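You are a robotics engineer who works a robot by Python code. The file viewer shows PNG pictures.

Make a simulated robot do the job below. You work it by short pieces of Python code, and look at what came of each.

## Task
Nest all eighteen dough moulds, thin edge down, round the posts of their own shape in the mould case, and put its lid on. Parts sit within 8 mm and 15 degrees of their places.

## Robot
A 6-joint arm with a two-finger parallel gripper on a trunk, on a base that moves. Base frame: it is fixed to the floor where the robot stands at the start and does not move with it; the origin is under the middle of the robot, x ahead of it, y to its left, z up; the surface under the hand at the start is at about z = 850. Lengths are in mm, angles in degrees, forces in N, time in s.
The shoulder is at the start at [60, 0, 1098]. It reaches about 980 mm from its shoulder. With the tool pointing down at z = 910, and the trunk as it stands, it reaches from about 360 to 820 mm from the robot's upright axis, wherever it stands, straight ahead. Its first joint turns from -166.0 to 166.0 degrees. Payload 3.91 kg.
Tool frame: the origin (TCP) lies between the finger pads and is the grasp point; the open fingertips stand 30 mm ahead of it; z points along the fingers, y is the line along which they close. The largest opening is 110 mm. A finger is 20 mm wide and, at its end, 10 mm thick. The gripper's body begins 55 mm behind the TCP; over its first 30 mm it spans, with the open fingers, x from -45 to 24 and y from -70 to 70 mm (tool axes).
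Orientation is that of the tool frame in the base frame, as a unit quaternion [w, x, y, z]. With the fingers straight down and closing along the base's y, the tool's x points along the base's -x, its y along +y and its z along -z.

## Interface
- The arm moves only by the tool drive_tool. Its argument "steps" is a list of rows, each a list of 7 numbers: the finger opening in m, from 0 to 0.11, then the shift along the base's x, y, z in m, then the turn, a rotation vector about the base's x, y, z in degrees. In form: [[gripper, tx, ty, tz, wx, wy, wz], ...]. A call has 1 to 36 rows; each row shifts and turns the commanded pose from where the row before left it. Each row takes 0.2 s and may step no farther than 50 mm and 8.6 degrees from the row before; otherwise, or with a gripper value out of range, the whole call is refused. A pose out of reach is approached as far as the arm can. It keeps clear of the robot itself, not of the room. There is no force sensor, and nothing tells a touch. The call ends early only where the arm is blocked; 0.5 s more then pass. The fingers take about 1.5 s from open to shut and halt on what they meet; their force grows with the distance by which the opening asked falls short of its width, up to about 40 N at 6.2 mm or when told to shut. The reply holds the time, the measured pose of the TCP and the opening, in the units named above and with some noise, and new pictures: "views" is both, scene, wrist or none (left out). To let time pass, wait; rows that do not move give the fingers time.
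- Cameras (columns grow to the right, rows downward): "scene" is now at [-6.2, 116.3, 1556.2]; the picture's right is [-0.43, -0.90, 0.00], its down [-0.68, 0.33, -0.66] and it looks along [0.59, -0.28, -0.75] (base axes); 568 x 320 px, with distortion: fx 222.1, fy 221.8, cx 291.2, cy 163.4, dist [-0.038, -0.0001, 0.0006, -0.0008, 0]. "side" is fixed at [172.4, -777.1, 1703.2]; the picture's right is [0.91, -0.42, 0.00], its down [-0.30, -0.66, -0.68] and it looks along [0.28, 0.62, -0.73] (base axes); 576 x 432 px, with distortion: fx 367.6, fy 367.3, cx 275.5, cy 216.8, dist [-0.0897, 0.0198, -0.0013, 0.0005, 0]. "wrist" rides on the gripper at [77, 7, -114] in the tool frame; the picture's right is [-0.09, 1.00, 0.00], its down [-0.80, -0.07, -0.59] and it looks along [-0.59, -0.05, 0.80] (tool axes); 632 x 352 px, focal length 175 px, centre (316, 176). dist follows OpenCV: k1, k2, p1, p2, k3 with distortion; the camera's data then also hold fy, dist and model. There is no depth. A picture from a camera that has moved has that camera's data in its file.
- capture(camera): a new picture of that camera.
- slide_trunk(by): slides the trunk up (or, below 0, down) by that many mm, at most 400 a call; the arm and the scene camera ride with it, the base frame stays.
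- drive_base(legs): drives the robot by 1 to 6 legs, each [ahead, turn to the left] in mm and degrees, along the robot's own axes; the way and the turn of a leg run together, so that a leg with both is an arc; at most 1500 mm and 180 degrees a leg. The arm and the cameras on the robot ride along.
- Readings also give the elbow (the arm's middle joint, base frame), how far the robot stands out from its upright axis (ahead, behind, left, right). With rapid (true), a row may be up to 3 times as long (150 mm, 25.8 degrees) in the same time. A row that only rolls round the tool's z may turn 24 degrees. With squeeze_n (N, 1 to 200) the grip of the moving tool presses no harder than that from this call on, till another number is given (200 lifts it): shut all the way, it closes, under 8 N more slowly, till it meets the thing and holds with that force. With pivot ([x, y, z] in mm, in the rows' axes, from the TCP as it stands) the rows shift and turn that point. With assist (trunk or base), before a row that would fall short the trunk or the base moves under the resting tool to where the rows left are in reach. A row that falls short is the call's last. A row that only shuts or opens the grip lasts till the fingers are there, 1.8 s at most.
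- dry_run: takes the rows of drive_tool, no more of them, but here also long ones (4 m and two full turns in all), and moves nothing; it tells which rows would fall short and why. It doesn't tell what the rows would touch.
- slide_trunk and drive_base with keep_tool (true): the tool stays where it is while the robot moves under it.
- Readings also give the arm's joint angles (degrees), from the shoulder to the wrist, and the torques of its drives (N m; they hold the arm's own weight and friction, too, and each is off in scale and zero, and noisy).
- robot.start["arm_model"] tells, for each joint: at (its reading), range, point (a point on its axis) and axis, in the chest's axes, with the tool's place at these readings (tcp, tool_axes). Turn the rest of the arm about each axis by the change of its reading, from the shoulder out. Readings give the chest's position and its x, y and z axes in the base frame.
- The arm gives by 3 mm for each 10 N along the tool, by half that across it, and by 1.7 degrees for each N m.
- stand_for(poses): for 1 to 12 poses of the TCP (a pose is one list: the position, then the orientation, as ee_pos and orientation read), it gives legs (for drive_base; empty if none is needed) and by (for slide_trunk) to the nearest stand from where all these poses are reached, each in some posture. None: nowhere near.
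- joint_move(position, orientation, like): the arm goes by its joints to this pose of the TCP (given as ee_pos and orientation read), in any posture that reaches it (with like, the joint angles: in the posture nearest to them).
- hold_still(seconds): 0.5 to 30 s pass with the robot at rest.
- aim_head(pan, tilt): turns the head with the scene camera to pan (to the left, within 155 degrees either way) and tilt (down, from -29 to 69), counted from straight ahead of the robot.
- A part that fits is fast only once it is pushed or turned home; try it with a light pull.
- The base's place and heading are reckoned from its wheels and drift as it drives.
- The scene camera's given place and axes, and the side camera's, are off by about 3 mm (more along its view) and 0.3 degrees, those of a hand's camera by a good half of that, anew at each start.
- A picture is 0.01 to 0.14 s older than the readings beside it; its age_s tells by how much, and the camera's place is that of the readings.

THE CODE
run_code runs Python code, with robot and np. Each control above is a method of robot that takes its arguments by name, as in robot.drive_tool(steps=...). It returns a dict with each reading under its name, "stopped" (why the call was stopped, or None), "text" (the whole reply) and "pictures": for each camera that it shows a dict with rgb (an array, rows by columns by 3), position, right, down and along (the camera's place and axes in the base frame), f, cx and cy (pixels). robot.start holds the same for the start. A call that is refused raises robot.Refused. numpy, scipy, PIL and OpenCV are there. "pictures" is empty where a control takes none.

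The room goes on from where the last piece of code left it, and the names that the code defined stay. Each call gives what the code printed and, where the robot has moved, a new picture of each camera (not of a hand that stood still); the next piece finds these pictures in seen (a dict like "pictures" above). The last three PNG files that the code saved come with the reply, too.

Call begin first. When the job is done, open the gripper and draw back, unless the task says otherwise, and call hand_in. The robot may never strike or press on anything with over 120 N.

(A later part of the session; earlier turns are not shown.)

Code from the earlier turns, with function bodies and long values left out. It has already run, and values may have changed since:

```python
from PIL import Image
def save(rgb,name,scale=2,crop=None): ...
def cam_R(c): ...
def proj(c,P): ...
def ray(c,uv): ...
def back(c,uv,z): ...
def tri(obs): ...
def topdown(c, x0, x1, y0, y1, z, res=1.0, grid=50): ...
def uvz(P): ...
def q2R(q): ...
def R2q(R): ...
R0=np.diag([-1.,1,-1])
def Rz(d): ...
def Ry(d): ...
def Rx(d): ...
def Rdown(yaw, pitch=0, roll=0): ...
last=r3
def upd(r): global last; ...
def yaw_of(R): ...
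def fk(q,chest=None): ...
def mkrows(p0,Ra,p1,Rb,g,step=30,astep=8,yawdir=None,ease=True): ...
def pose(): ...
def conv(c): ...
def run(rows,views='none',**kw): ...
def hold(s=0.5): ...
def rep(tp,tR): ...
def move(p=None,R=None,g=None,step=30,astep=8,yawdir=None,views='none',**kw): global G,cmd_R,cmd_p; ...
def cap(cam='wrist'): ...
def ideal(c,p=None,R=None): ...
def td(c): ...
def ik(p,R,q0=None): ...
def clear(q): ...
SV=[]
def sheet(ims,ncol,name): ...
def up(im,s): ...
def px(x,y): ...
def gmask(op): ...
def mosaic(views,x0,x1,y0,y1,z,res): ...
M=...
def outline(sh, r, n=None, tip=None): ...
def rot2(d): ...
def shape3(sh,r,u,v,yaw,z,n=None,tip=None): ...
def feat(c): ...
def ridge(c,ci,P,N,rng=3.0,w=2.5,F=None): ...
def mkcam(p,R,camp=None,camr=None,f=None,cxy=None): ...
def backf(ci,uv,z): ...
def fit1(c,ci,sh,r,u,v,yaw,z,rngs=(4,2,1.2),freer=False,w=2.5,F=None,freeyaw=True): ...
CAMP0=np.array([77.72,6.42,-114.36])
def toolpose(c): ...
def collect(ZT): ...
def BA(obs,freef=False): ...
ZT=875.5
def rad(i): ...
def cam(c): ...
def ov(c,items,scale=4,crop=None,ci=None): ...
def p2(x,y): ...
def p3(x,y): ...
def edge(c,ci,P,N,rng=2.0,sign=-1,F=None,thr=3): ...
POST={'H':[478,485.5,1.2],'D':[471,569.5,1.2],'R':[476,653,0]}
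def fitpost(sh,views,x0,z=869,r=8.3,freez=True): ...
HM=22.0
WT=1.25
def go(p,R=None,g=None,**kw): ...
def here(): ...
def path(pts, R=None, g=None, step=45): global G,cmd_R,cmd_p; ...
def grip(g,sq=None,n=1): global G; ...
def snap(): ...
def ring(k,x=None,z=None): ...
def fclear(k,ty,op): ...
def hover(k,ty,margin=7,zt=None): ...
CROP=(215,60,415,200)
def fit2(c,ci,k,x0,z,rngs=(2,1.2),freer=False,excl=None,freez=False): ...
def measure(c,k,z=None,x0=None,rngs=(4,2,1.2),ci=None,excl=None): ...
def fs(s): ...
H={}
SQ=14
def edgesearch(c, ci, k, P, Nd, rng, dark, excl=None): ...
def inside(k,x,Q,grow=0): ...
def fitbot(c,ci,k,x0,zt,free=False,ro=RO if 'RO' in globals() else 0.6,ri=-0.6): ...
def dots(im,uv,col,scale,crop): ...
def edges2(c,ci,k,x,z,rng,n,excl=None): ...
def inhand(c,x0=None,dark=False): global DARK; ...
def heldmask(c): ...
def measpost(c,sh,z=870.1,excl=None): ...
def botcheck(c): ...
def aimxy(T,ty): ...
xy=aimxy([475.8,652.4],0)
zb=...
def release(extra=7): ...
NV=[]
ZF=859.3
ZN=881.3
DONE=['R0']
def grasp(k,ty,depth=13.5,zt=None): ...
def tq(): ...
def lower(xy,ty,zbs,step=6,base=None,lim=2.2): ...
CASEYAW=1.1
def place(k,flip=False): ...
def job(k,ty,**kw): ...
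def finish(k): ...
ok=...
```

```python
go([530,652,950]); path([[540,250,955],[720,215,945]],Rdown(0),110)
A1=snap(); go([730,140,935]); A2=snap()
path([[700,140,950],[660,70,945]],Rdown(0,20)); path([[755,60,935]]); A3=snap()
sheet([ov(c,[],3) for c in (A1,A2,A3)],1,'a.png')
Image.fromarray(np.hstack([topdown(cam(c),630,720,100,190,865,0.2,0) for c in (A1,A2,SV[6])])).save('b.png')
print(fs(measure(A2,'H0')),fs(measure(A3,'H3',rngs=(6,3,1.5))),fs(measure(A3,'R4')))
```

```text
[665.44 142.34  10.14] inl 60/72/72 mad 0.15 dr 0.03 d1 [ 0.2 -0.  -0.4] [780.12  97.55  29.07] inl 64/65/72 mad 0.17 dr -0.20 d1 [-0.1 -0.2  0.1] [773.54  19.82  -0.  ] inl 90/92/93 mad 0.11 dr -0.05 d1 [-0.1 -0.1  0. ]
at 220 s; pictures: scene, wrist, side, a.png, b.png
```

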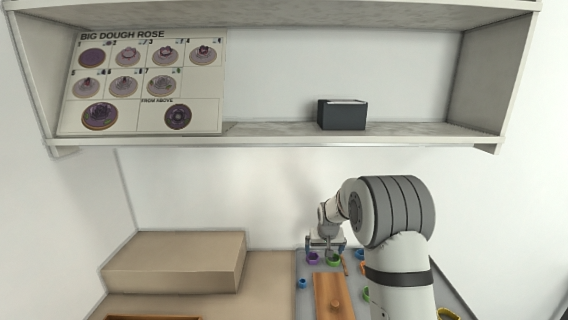

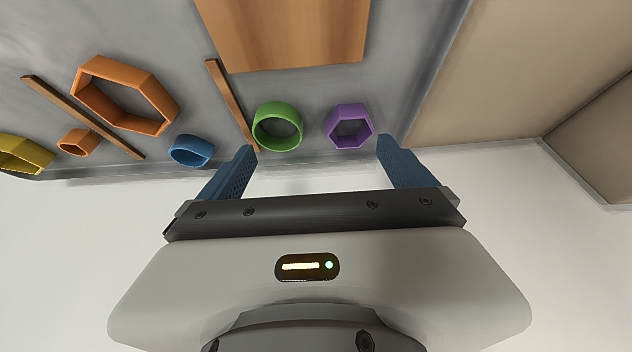

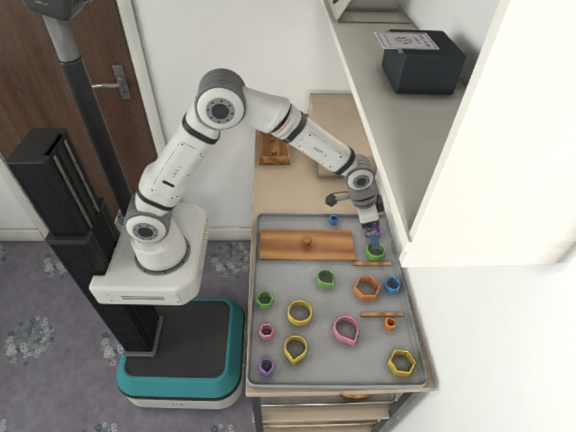

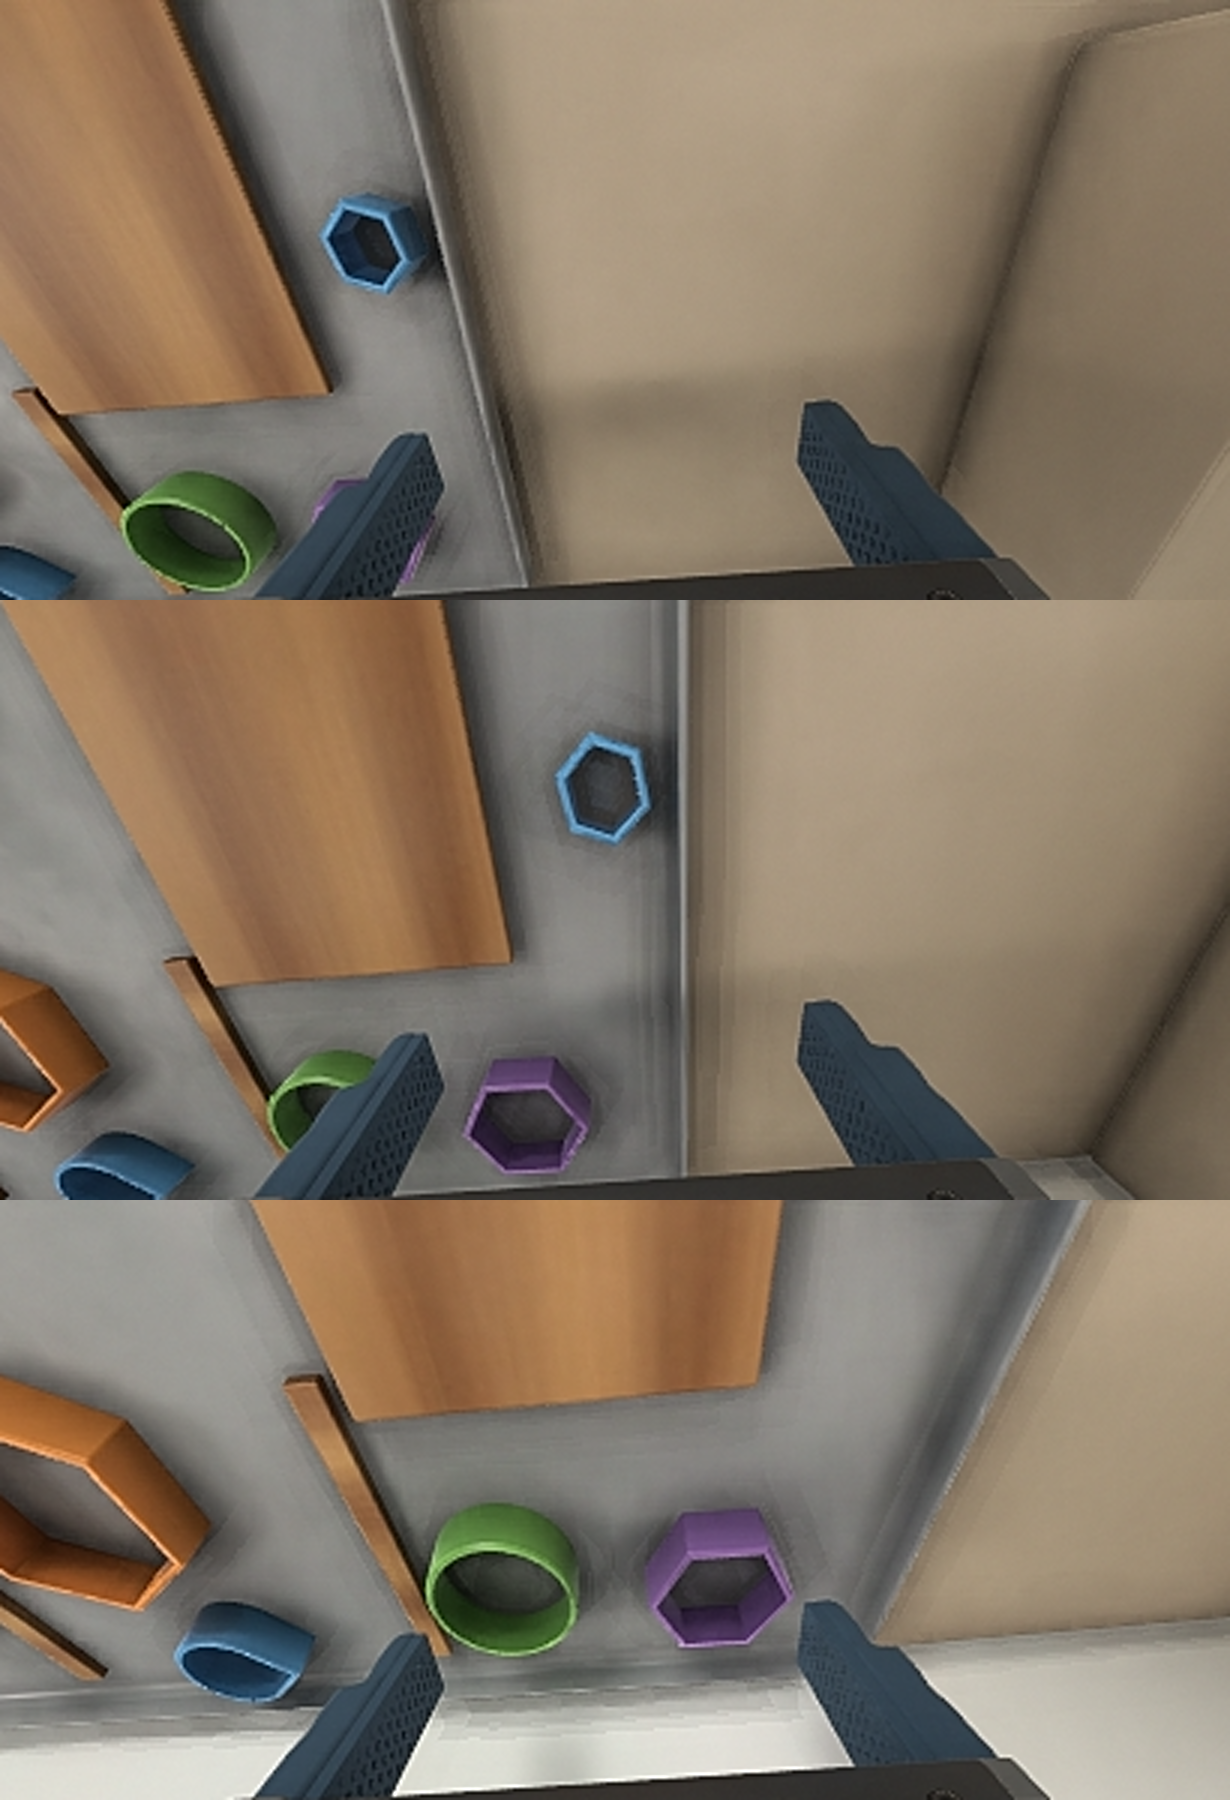

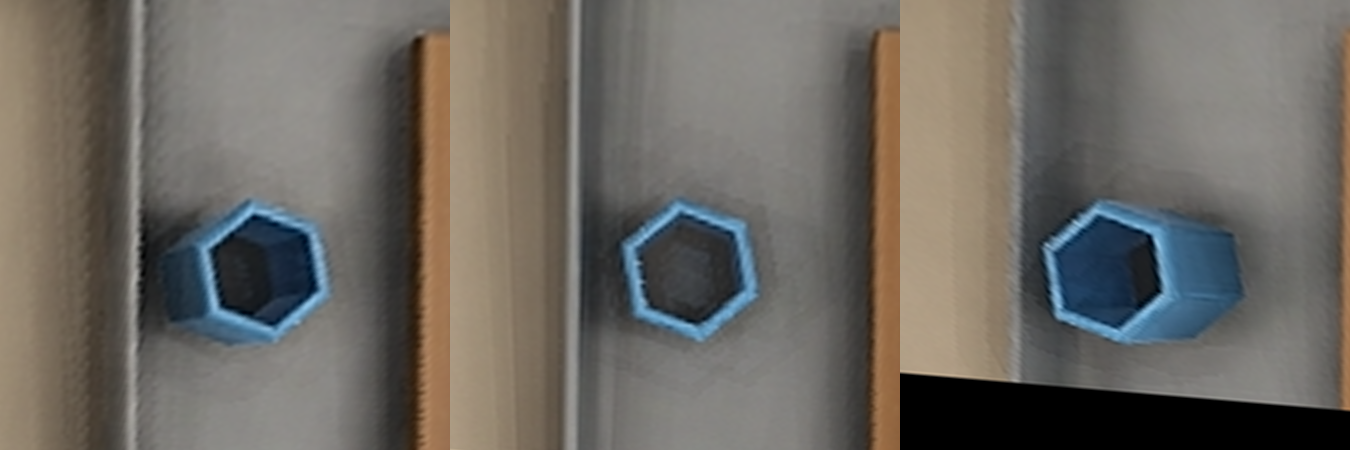

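```python
print('stick',tri([(cam(A1),p3(14,393)),(cam(A2),p3(165,963)),(cam(A3),p3(284,1388))]))
print('lid corner',tri([(cam(A1),p3(330,392)),(cam(A2),p3(511,962)),(cam(A3),p3(757,1384))]))
print('lid corner2',tri([(cam(A1),p3(63,414)),(cam(A2),p3(216,986)),(cam(A3),p3(355,1421))]))
print('wall',back(cam(A3),[p3(900,1643),p3(1220,1618)],852))
M['H3'][2:5]=[780.1,97,29]; M['H0'][2:5]=[665.3,141.6,10]
def grasp(k,ty,depth=13.5,zt=None,sh=0):
    zt=ZT if zt is None else zt
    m=M[k]; xy=np.array(m[2:4])-rot2(ty)@[sh,0]
    go([*xy,zt+38],Rdown(ty))
    go([*xy,zt+30-depth],Rdown(ty),step=10); c0=snap(); s0=measure(c0,k,zt,rngs=(2,1.2)); print('low',fs(s0))
    op=grip(0,SQ); op=grip(0,SQ,2); c1=cap()
    zz=np.mean([toolpose(c0)[0][2],toolpose(c1)[0][2]])
    H.clear(); H.update(k=k,dz=zz-zt,x=np.array([sh,0,(m[4]-ty+180)%360-180 if k[0]!='R' else 0]),op=op)
    if k[0]=='H': H['x'][2]=(H['x'][2]+30)%60-30
    s1,_=inhand(c1,dark=True); print('opening',op,'expected',round(2*(rad(m[1])+1.1),1),'dz',round(H['dz'],2),'gripped',fs(s1))
    H['x']=s1['x'][:3].copy(); H['g']=H['x'].copy()
    go([*xy,zt+45],step=15); go([*xy,950]); c2=snap()
    s,ci=inhand(c2); print('lifted',fs(s),'bottom free',np.round(s['bf']['x'],2),s['bf']['n'],last['opening'])
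    ests=np.array([s1['x'][:3],s['x'][:3],s['b']['x'][:3]]); H['x']=np.median(ests,0); print('in hand',np.round(H['x'],2))
    im=ov(c2,[],4,CROP,ci); dots(im,s['uv'],(255,0,0),4,CROP); dots(im,s['b']['uv'],(0,255,0),4,CROP); Image.fromarray(im).save('g.png')
    assert abs(op-2*(rad(m[1])+1.1))<2.0 and np.ptp(ests[:,0])<2.5
    import os; os.remove('g.png')
    return im
def job(k,ty,**kw):
    hover(k,ty,**{a:kw[a] for a in kw if a in('margin','zt')}); a=grasp(k,ty,**{a:kw[a] for a in kw if a in('depth','zt','sh')}); ims,ok=place(k)
    sheet([a]+ims,2 if ok else 3,f'{k}.png'); return ok
path([[660,70,950]],Rdown(0))
ok=job('H0',70,margin=4.5,sh=2.5,depth=12.5)
```

```text
stick (array([705.28939337, -23.76580504, 857.56189029]), [array([0.5, 0.7]), array([-0.6, -0.2]), array([ 0., -1.])])
lid corner (array([714.65706691, 103.7145427 , 861.3403301 ]), [array([0.2, 0.6]), array([-0.1, -0.3]), array([ 0.1, -0.5])])
lid corner2 (array([714.50033998,  -7.99439175, 859.85924281]), [array([0.5, 0.6]), array([-0.6, -0.2]), array([ 0.1, -0.6])])
wall [[836.82376715 188.13490728 852.        ]
 [835.90025733 328.38169619 852.        ]]
H0 finger clearance ('H3', np.float64(71.2))
hover [665.69 140.92   9.19] inl 53/56/56 mad 0.12 dr 0.10 d1 [ 0.1 -0.1  1.4] was [665.3, 141.6, 10]
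low [664.98 141.04   9.85] inl 47/56/56 mad 0.12 dr -0.02 d1 [ 0.1 -0.1  0.8]
opening 23.3 expected 23.3 dz 17.37 gripped [ 2.71  0.22 -0.16] inl 36/36/56 mad 0.11 dr -0.00 d1 [0.2 0.1 0.3]
lifted [2.66 0.17 0.4 ] inl 29/35/56 mad 0.15 dr 0.04 d1 [0.3 0.1 0.6] bottom free [2.93 0.23 0.68 1.3  0.5 ] (16, 13) 23.3
in hand [2.71 0.22 0.4 ]
carry slip (array([-0.06, -0.1 , -0.94]), (16, 12)) 23.3
target [478.95 486.53   0.64] inl 28/35/36 mad 0.29 dr 0.00 d1 [] was [478.87 486.13   0.64]
 zb 873.1 lag [ 0.3 -0.6  0.4] slip [ 0.15 -0.12 -1.21] op 23.3 dtq 0.0
 zb 868.1 lag [ 0.5 -1.2  1. ] slip [ 0.13 -0.28  0.86] op 23.3 dtq 0.6
 zb 863.1 lag [ 0.4 -0.9  1.3] slip [-0.16 -0.2  -0.64] op 23.3 dtq 1.1
 zb 861.3 lag [ 0.4 -0.8  0.1] slip [ 0.41  0.51 -1.8 ] op 23.3 dtq 0.1
placed H0 [479.65 486.18   0.83] inl 51/64/64 mad 0.24 dr 0.08 d1 [ 0.1  0.  -0.6] from post [0.8 0.1] z by size 881.6
at 248 s; pictures: scene, wrist, side, H0.png
```

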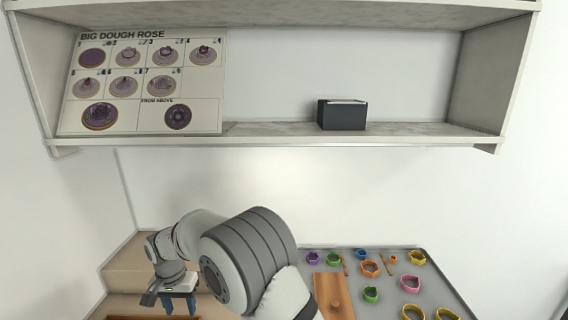

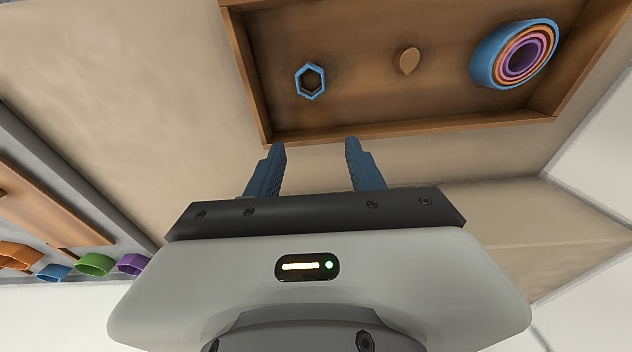

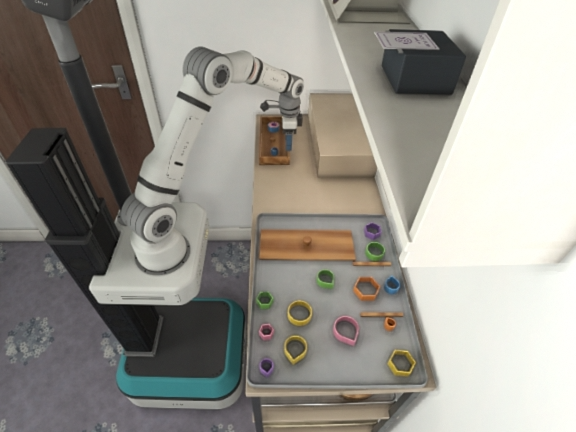

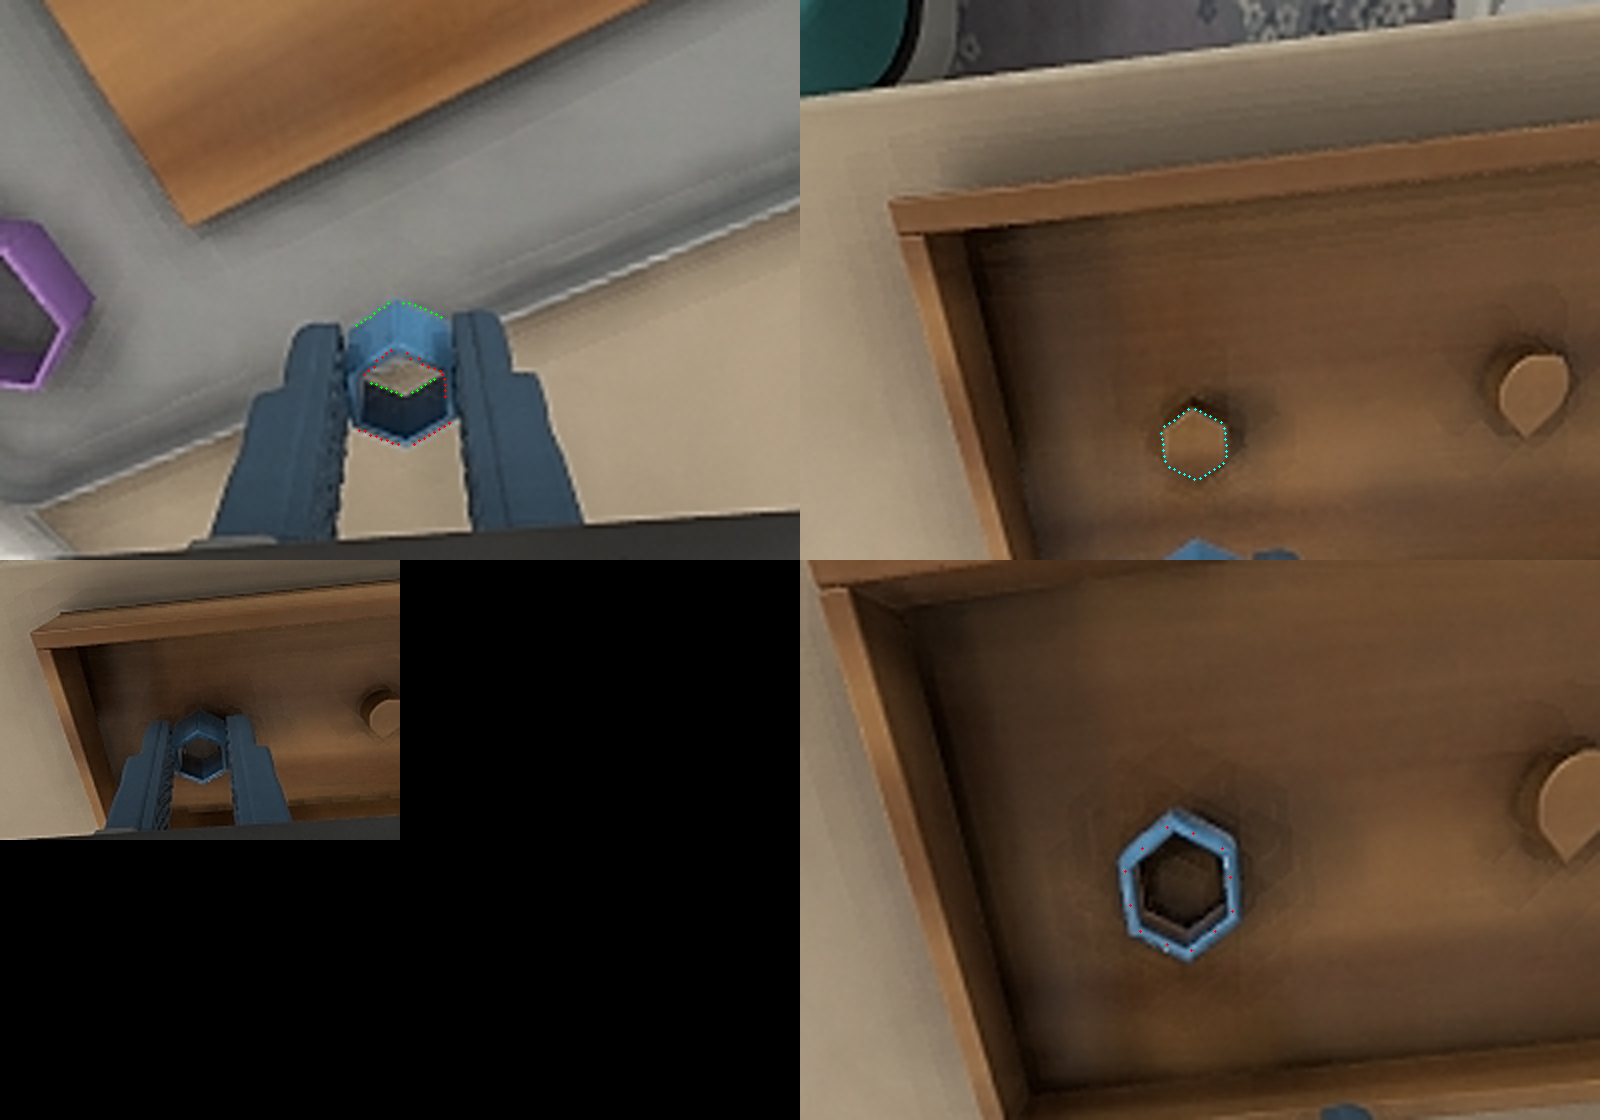

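```python
def job(k,ty,**kw):
    hover(k,ty,**{a:kw[a] for a in kw if a in('margin','zt')}); a=grasp(k,ty,**{a:kw[a] for a in kw if a in('depth','zt','sh')})
    if k[0]=='H': H['x'][2]*=0.3
    ims,ok=place(k)
    sheet([a]+ims,2 if ok else 3,f'{k}.png'); return ok
ok=job('H1',8.2)
if ok: ok=job('H2',2.8)
```

```text
H1 finger clearance ('D4', np.float64(29.3))
hover [ 463.17 -231.24    9.18] inl 37/55/56 mad 0.19 dr -0.17 d1 [-0.1  0.  -1.1] was [464.1, -231.3, 8.2]
low [ 462.99 -230.88    8.07] inl 42/48/48 mad 0.09 dr -0.26 d1 [ 0.1 -0.1  0.2]
opening 31.0 expected 30.6 dz 16.97 gripped [-0.31 -0.46  0.51] inl 30/38/56 mad 0.21 dr -0.22 d1 [ 0.1  0.5 -1.3]
lifted [-1.24  0.39  0.94] inl 28/34/56 mad 0.22 dr 0.14 d1 [ 1.2 -0.4 -1.5] bottom free [-0.03  0.04 -0.47  1.33  0.53] (16, 15) 31.0
in hand [-0.31  0.02  0.51]
carry slip (array([ 0.31,  0.07, -0.27]), (16, 10)) 31.0
target [479.62 486.11   2.4 ] inl 48/56/56 mad 0.17 dr 0.06 d1 [ 0.   0.1 -0.8] was [479.65 486.18   0.83]
 zb 884.3 lag [ 0.9 -1.1  1.2] slip [0.31 0.03 0.41] op 31.0 dtq 0.0
 zb 879.3 lag [ 0.9 -1.3  0.8] slip [ 0.19 -0.21  0.22] op 31.0 dtq 0.3
 zb 874.3 lag [ 1.8 -1.9  0.7] slip [0.28 0.01 1.02] op 31.0 dtq 0.2
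 zb 867.3 lag [ 1.2 -0.7  0.6] slip [ 0.17  0.23 -0.5 ] op 31.0 dtq 0.1
 zb 861.3 lag [ 1.5 -1.9  0.3] slip [ 0.24  0.04 -0.25] op 31.0 dtq -0.3
placed H1 [479.09 486.14   1.15] inl 60/72/72 mad 0.10 dr 0.14 d1 [ 0.1  0.  -0. ] from post [0.2 0. ] z by size 882.3
   relative to inner [-0.31 -0.53  0.61]
H2 finger clearance ('R5', np.float64(47.2))
hover [ 456.84 -142.57    2.11] inl 44/60/60 mad 0.14 dr -0.21 d1 [0.3 0.  1.2] was [458.2, -142.7, 2.8]
low [ 456.56 -142.21    2.79] inl 51/60/60 mad 0.11 dr -0.80 d1 [ 0.7 -0.  -0.2]
opening 38.1 expected 37.8 dz 16.77 gripped [-0.29  0.01 -0.87] inl 27/39/60 mad 0.32 dr -0.74 d1 [ 0.   0.3 -0.3]
lifted [-0.17  0.2   0.67] inl 28/35/60 mad 0.20 dr 0.19 d1 [ 0.  -0.4 -0.8] bottom free [-0.15 -0.21 -0.25  1.14  0.34] (20, 20) 38.1
in hand [-0.17  0.01 -0.15]
carry slip (array([-1.73,  0.31, -0.11]), (20, 19)) 38.1
target [478.73 485.57   0.55] inl 56/56/56 mad 0.17 dr 0.10 d1 [0.1 0.  0.7] was [479.09 486.14   1.15]
 zb 884.3 lag [ 1.7 -0.2  1.4] slip [-2.59  0.11 -0.02] op 38.1 dtq 0.0
CONTACT
at 294 s; pictures: scene, wrist, side, H1.png
```

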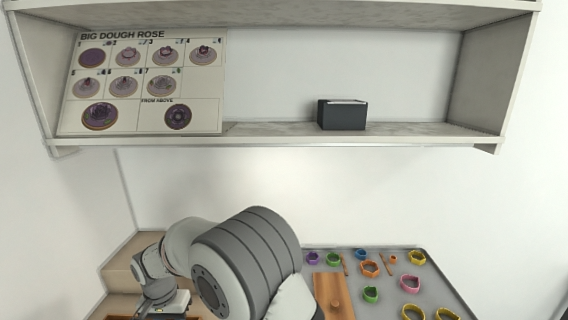

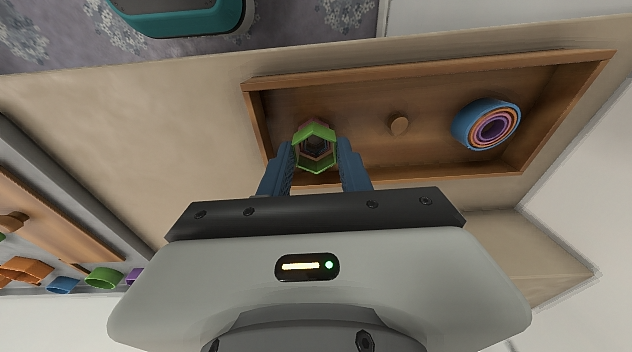

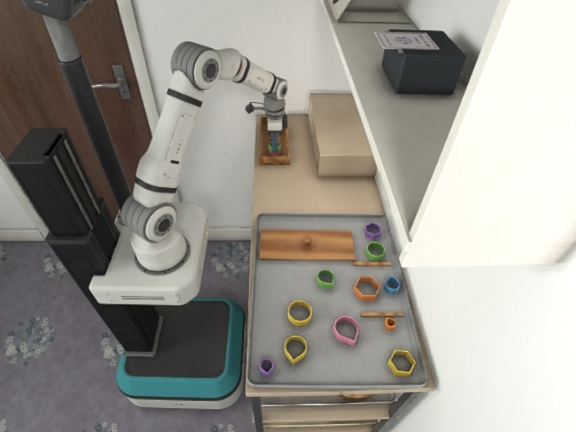

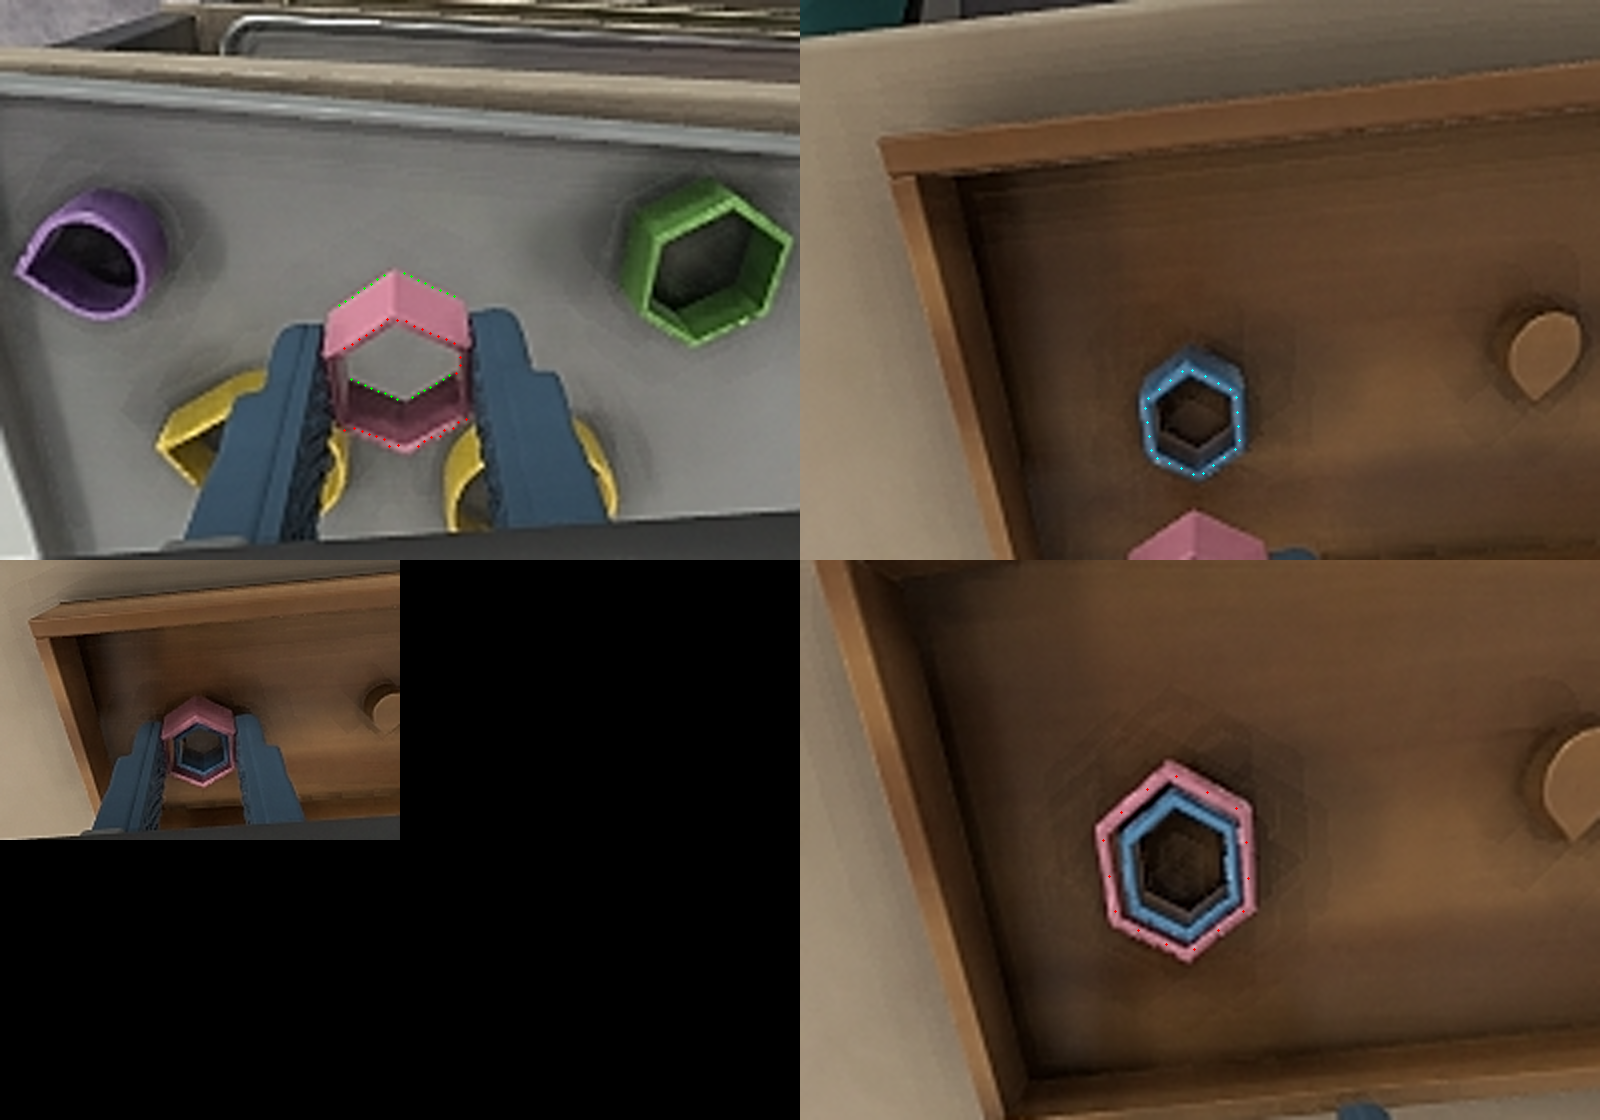

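```python
c=cap(); s,ci=inhand(c); print(fs(s),s['bf']['x'],H)
cr=(275,105,355,185)
im=ov(c,[(ring('H2',H['x'],-H['dz']),(255,0,0)),(shape3('H',rad(2)+1.25,*H['x'],-H['dz']-HM)[0],(0,255,255))],10,cr,ci)
Image.fromarray(im).save('a.png')
im=np.array(Image.open('H2.png')); Image.fromarray(im).save('b.png')
```

```text
[-1.75  0.06  0.21] inl 17/21/60 mad 0.11 dr 0.33 d1 [-0.7  0.8 -0.3] [-2.42576312  0.30086747 -0.35318213  0.69454583 -0.10546615] {'k': 'H2', 'dz': np.float64(16.774007819706753), 'x': array([-0.17481623,  0.00662344, -0.04532043]), 'op': 38.1, 'g': array([-0.29450481,  0.00662344, -0.86954416]), 'T': array([478.86786655, 486.12601858,   1.1       ]), 'xy': array([479.04278025, 486.12289074]), 'ty': np.float64(1.1453204315816439)}
at 294 s; pictures: a.png
```

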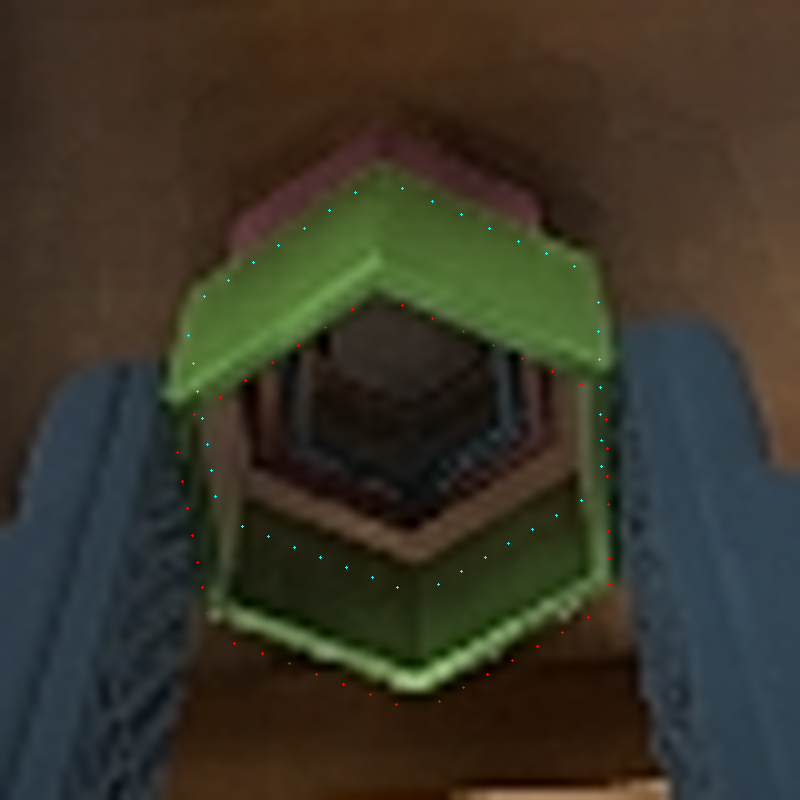

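```python
def depthscan(c,rng=np.arange(-2,7,1.0)):
    ci=mkcam(np.zeros(3),H.get('R',R0)); out=[]
    for d in rng:
        x0=H['x']; b=fitbot(c,ci,H['k'],x0,-H['dz']-d,True,1.25,.45); b2=fitbot(c,ci,H['k'],x0,-H['dz']-d,False,1.25,.45)
        print(d,np.round(b['x'],2),b['n'],round(b['mad'],2),'|',np.round(b2['x'][:3],2),round(b2['mad'],2))
depthscan(c)
print(grip(0,25,3)); c=cap(); print('after'); depthscan(c,[2,3,4,5])
im=ov(c,[(ring('H2',H['x'],-H['dz']-4),(255,0,0)),(shape3('H',rad(2)+1.25,*H['x'],-H['dz']-HM-4)[0],(0,255,255))],10,cr,ci)
Image.fromarray(im).save('a.png'); print(last['joint torques'])
```

```text
-2.0 [-3.01  0.31 -0.83  0.73 -0.07] (20, 20) 0.06 | [-2.58  0.45 -1.2 ] 0.36
-1.0 [-2.6   0.36 -0.69  0.8  -0.  ] (20, 19) 0.03 | [-2.24  0.39 -0.88] 0.55
0.0 [-2.36  0.27 -0.35  0.73 -0.07] (20, 19) 0.09 | [-2.18  0.88 -0.58] 0.5
1.0 [-1.93  0.25 -0.35  0.8   0.  ] (20, 19) 0.08 | [-2.18 -0.04 -0.4 ] 0.37
2.0 [-1.47  0.21 -0.37  0.94  0.14] (20, 19) 0.07 | [-1.45  0.16 -0.53] 0.29
3.0 [-0.98  0.17 -0.47  1.05  0.25] (20, 19) 0.08 | [-0.99  0.13 -0.43] 0.17
4.0 [-0.52  0.09  0.02  1.17  0.37] (20, 18) 0.1 | [-0.51  0.1  -0.4 ] 0.1
5.0 [ 2.58  0.07 -0.14  3.54 -1.77] (20, 24) 0.1 | [-0.02  0.11 -0.49] 0.08
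6.0 [ 3.06  0.02 -0.09  3.65 -1.66] (20, 24) 0.1 | [ 0.48  0.12 -0.7 ] 0.14
37.5
after
2 [-1.06  0.27 -0.65  1.26 -0.19] (20, 21) 0.13 | [-1.58  0.07 -0.02] 0.21
3 [-0.48  0.18 -0.52  1.49 -0.16] (20, 21) 0.1 | [-1.02  0.1  -0.21] 0.18
4 [-0.41  0.22 -0.23  1.12  0.32] (20, 18) 0.17 | [-0.5   0.09 -0.33] 0.13
5 [ 2.41  0.12 -0.46  3.32 -1.59] (20, 24) 0.12 | [ 0.    0.12 -0.22] 0.09
[0.19, -20.93, 0.33, -7.36, -0.05, 0.08, 0.06]
at 295 s; pictures: scene, wrist, side, a.png
```

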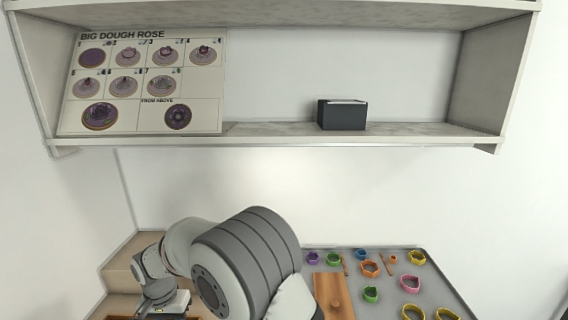

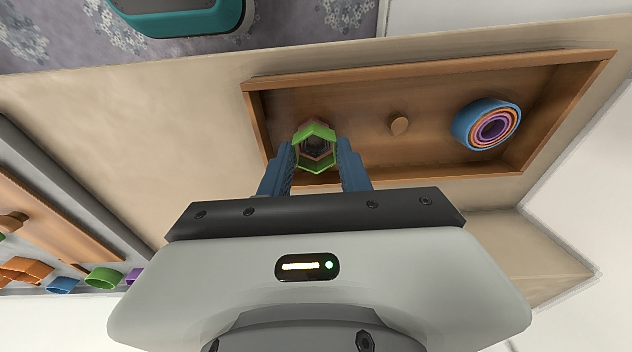

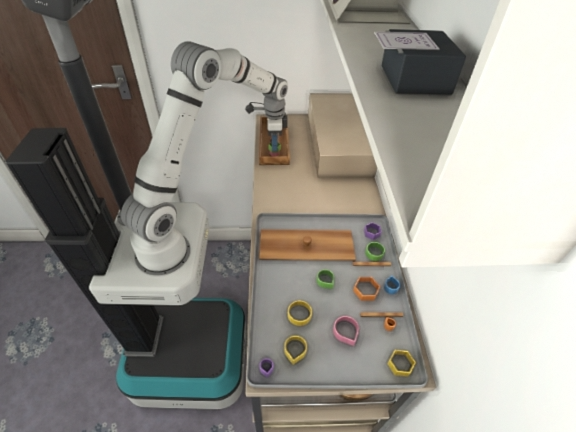

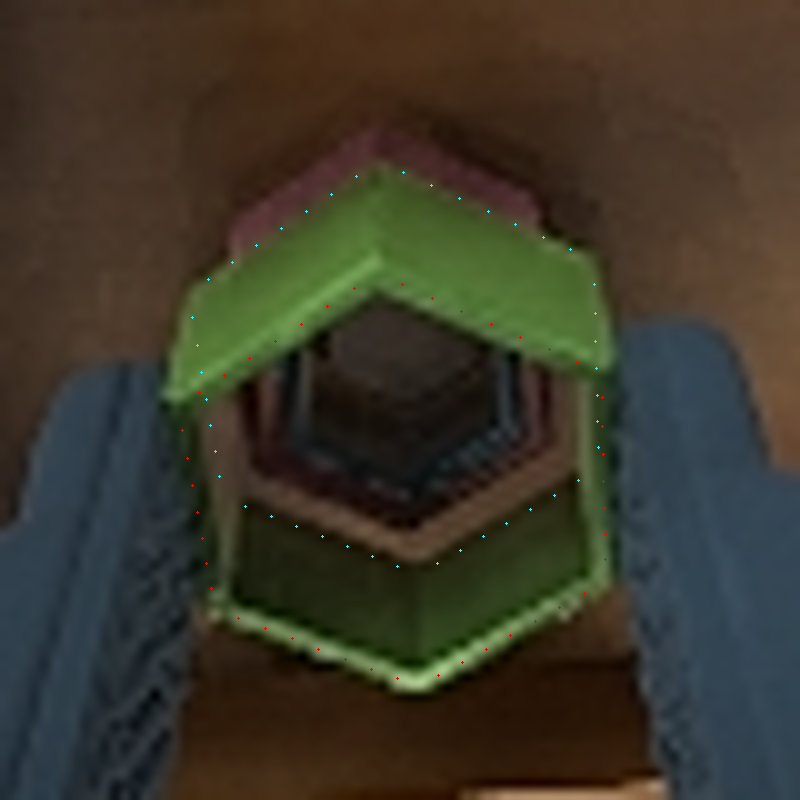

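```python
H['dz']+=4.6; SQ=25
ims,ok,zb=lower(H['xy'],H['ty'],[882.5,879.3,874.3,867.3,861.3])
if ok: ims.append(finish('H2'))
sheet(ims,3,'a.png')
```

```text
zb 882.5 lag [ 1.6 -0.6  1.5] slip [-0.05 -0.03 -0.29] op 37.5 dtq 0.0
 zb 879.3 lag [ 1.3 -0.9  0.8] slip [-0.1  0.2 -0.4] op 37.5 dtq -0.9
 zb 874.3 lag [ 0.6 -1.2  0. ] slip [-0.32 -1.23  2.77] op 37.5 dtq -0.4
 zb 867.3 lag [ 1.1 -0.5  1.4] slip [-0.02  0.2  -0.07] op 37.5 dtq -1.1
 zb 861.3 lag [ 1.1 -0.4  0.5] slip [-0.07  0.1  -0.84] op 37.5 dtq -0.9
placed H2 [479.52 486.77   1.41] inl 66/80/80 mad 0.16 dr 0.05 d1 [ 0.1 -0.2 -0.3] from post [0.7 0.6] z by size 881.1
   relative to inner [0.15 0.87 0.31]
at 304 s; pictures: scene, wrist, side
```

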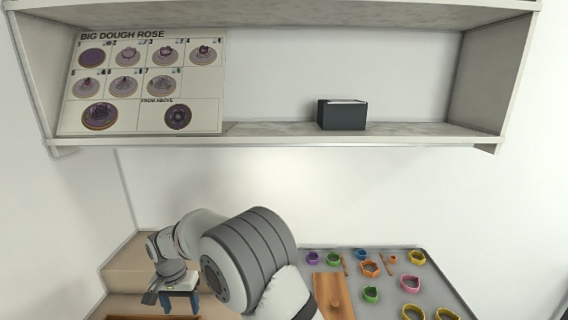

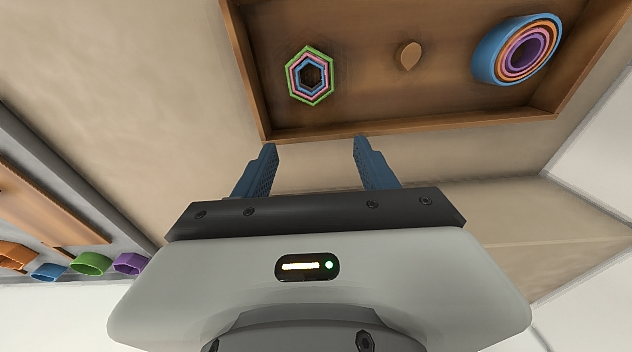

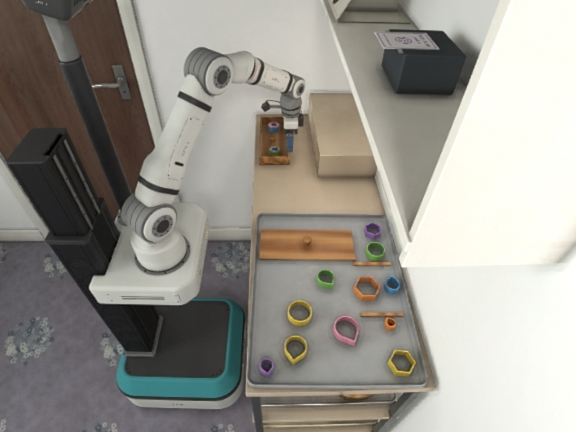

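```python
def tcp_for(u,v,R,depth=11.5,zt=None):
    zt=ZT if zt is None else zt
    a=R[:,2]; return np.array([u,v,zt-5])+a*((depth-5)/abs(a[2]))-30*a
def fetch1(k,ty,pitch,width=None,margin=5.5,off=0):
    m=M[k]; R=Rdown(ty,pitch); op=(2*(rad(m[1])+WT) if width is None else width)+2*margin
    print('finger clearance',fclear(k,ty,op))
    o=rot2(ty)@[0,off]
    p=tcp_for(m[2]+o[0],m[3]+o[1],R); q,e=ik(p+[0,0,50],R); print(np.round(q),round(e,2),clear(q))
    h=here()
    if h[2]<940: go([h[0],h[1],950])
    wp=[[540,250,955]] if h[1]>260 else []
    path(wp+[[660,m[3],950]],R,op); path([[p[0],p[1],940]]); go(p+[0,0,22]); c=snap(); s=measure(c,k); print('hover',fs(s),'was',m[2:5])
    M[k][2:5]=[float(a) for a in s['x'][:3]]; H.clear(); H.update(k=k,ty=ty,pitch=pitch,o=o)
    return ov(c,[(ring(k),(255,0,0))],4,(165,60,465,200))
def fetch2(dest,ty2=None):
    k=H['k']; m=M[k]; R=Rdown(H['ty'],H['pitch']); o=H['o']
    p=tcp_for(m[2]+o[0],m[3]+o[1],R); go(p+[0,0,22]); b=tq(); go(p,step=8); move(); print('dtq',round(tq()-b,1),np.round(pose()[0]-p,1))
    op=grip(0,SQ); op=grip(0,SQ,2); print('opening',op); c1=cap()
    go(p+[0,0,30],step=12); c2=snap()
    ty2=H['ty'] if ty2 is None else ty2; R2=Rdown(ty2,H['pitch']); o2=rot2(ty2-H['ty'])@o
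    p2=tcp_for(dest[0]+o2[0],dest[1]+o2[1],R2)
    path([[p[0]-25,p[1],942],[680,p[1],945]],step=35); path([[p2[0],p2[1],945]],R2,step=35); go(p2+[0,0,8],step=15); c3=snap(); b=tq()
    for dz in (4,2,0.5,-0.5):
        go(p2+[0,0,dz],step=4); move(); print(' dz',dz,'dtq',round(tq()-b,1))
        if tq()-b>1.3: break
    grip(op+10,None,3); go(p2+[0,0,25],step=12); c4=snap()
    M[k][2:5]=[dest[0],dest[1],m[4]+ty2-H['ty'] if k[0]!='R' else 0]
    s=measure(c4,k); print('set down',fs(s)); M[k][2:5]=[float(a) for a in s['x'][:3]]
    go(p2+[0,0,55])
    return [ov(c,[],4,CROP) for c in(c1,c2,c3)]+[ov(c4,[(ring(k),(255,0,0))],4,CROP)]
Image.fromarray(fetch1('R4',0,18)).save('a.png')
```

```text
finger clearance ('H3', np.float64(10.9))
[ 1. 30.  0. 96.  1. 36. -2.] 0.0 {'shelf': 68, 'back': 67, 'left': 691}
hover [772.44  19.33  -0.  ] inl 90/91/94 mad 0.11 dr -0.32 d1 [-0.2  0.1  0. ] was [773.4, 18.8, 0]
at 311 s; pictures: scene, wrist, side, a.png
```

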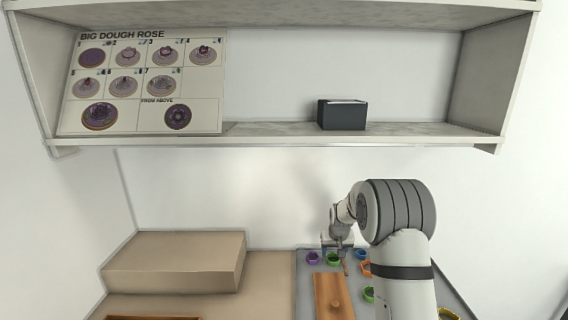

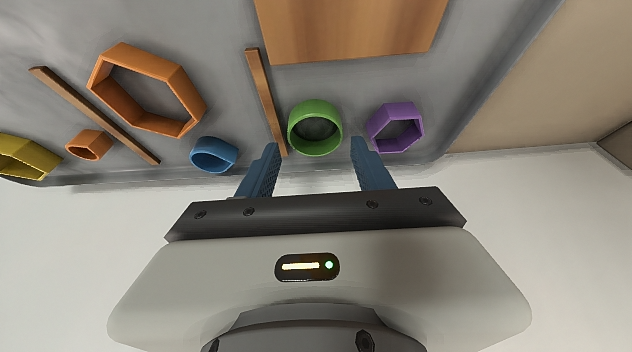

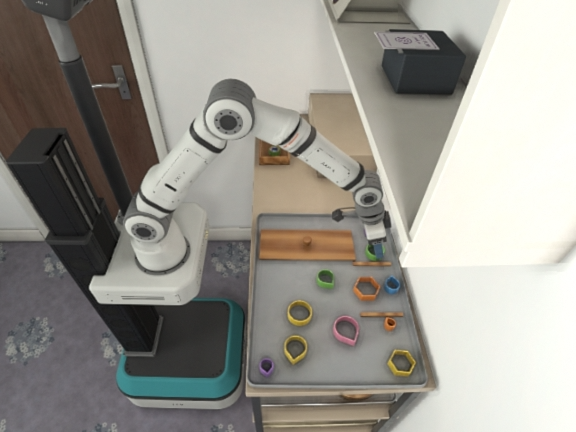

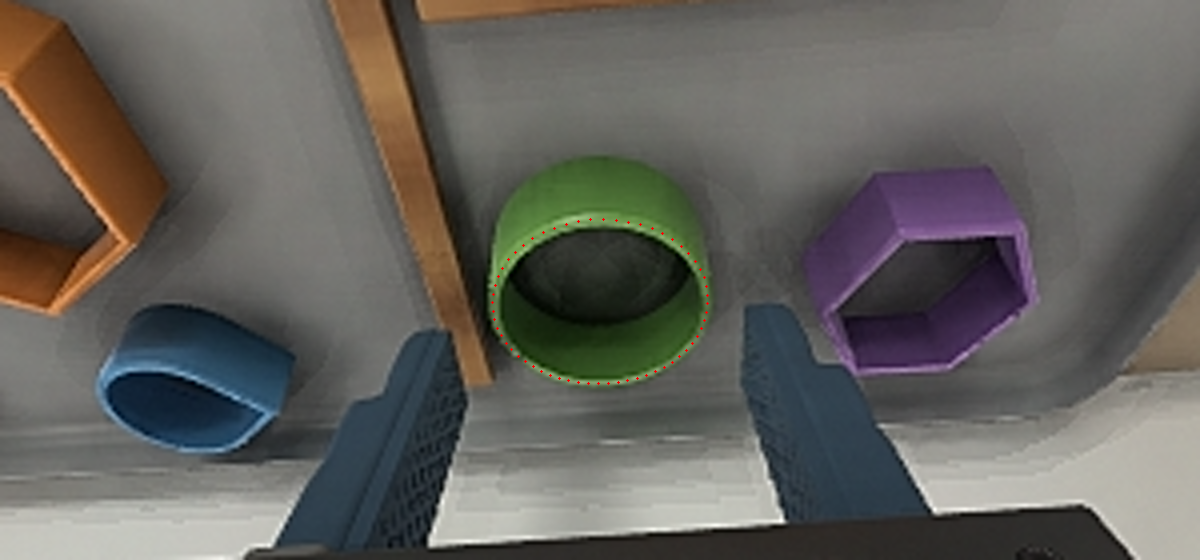

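```python
ims=fetch2([520,-80]); sheet(ims,2,'a.png')
```

```text
dtq -0.3 [0.4 1.6 1.1]
opening 52.7
 dz 4 dtq -0.2
 dz 2 dtq -0.3
 dz 0.5 dtq -0.3
 dz -0.5 dtq 0.7
set down [520.31 -80.17  -0.  ] inl 83/94/94 mad 0.14 dr -0.87 d1 [ 0.9 -0.   0. ]
at 329 s; pictures: scene, wrist, side, a.png
```

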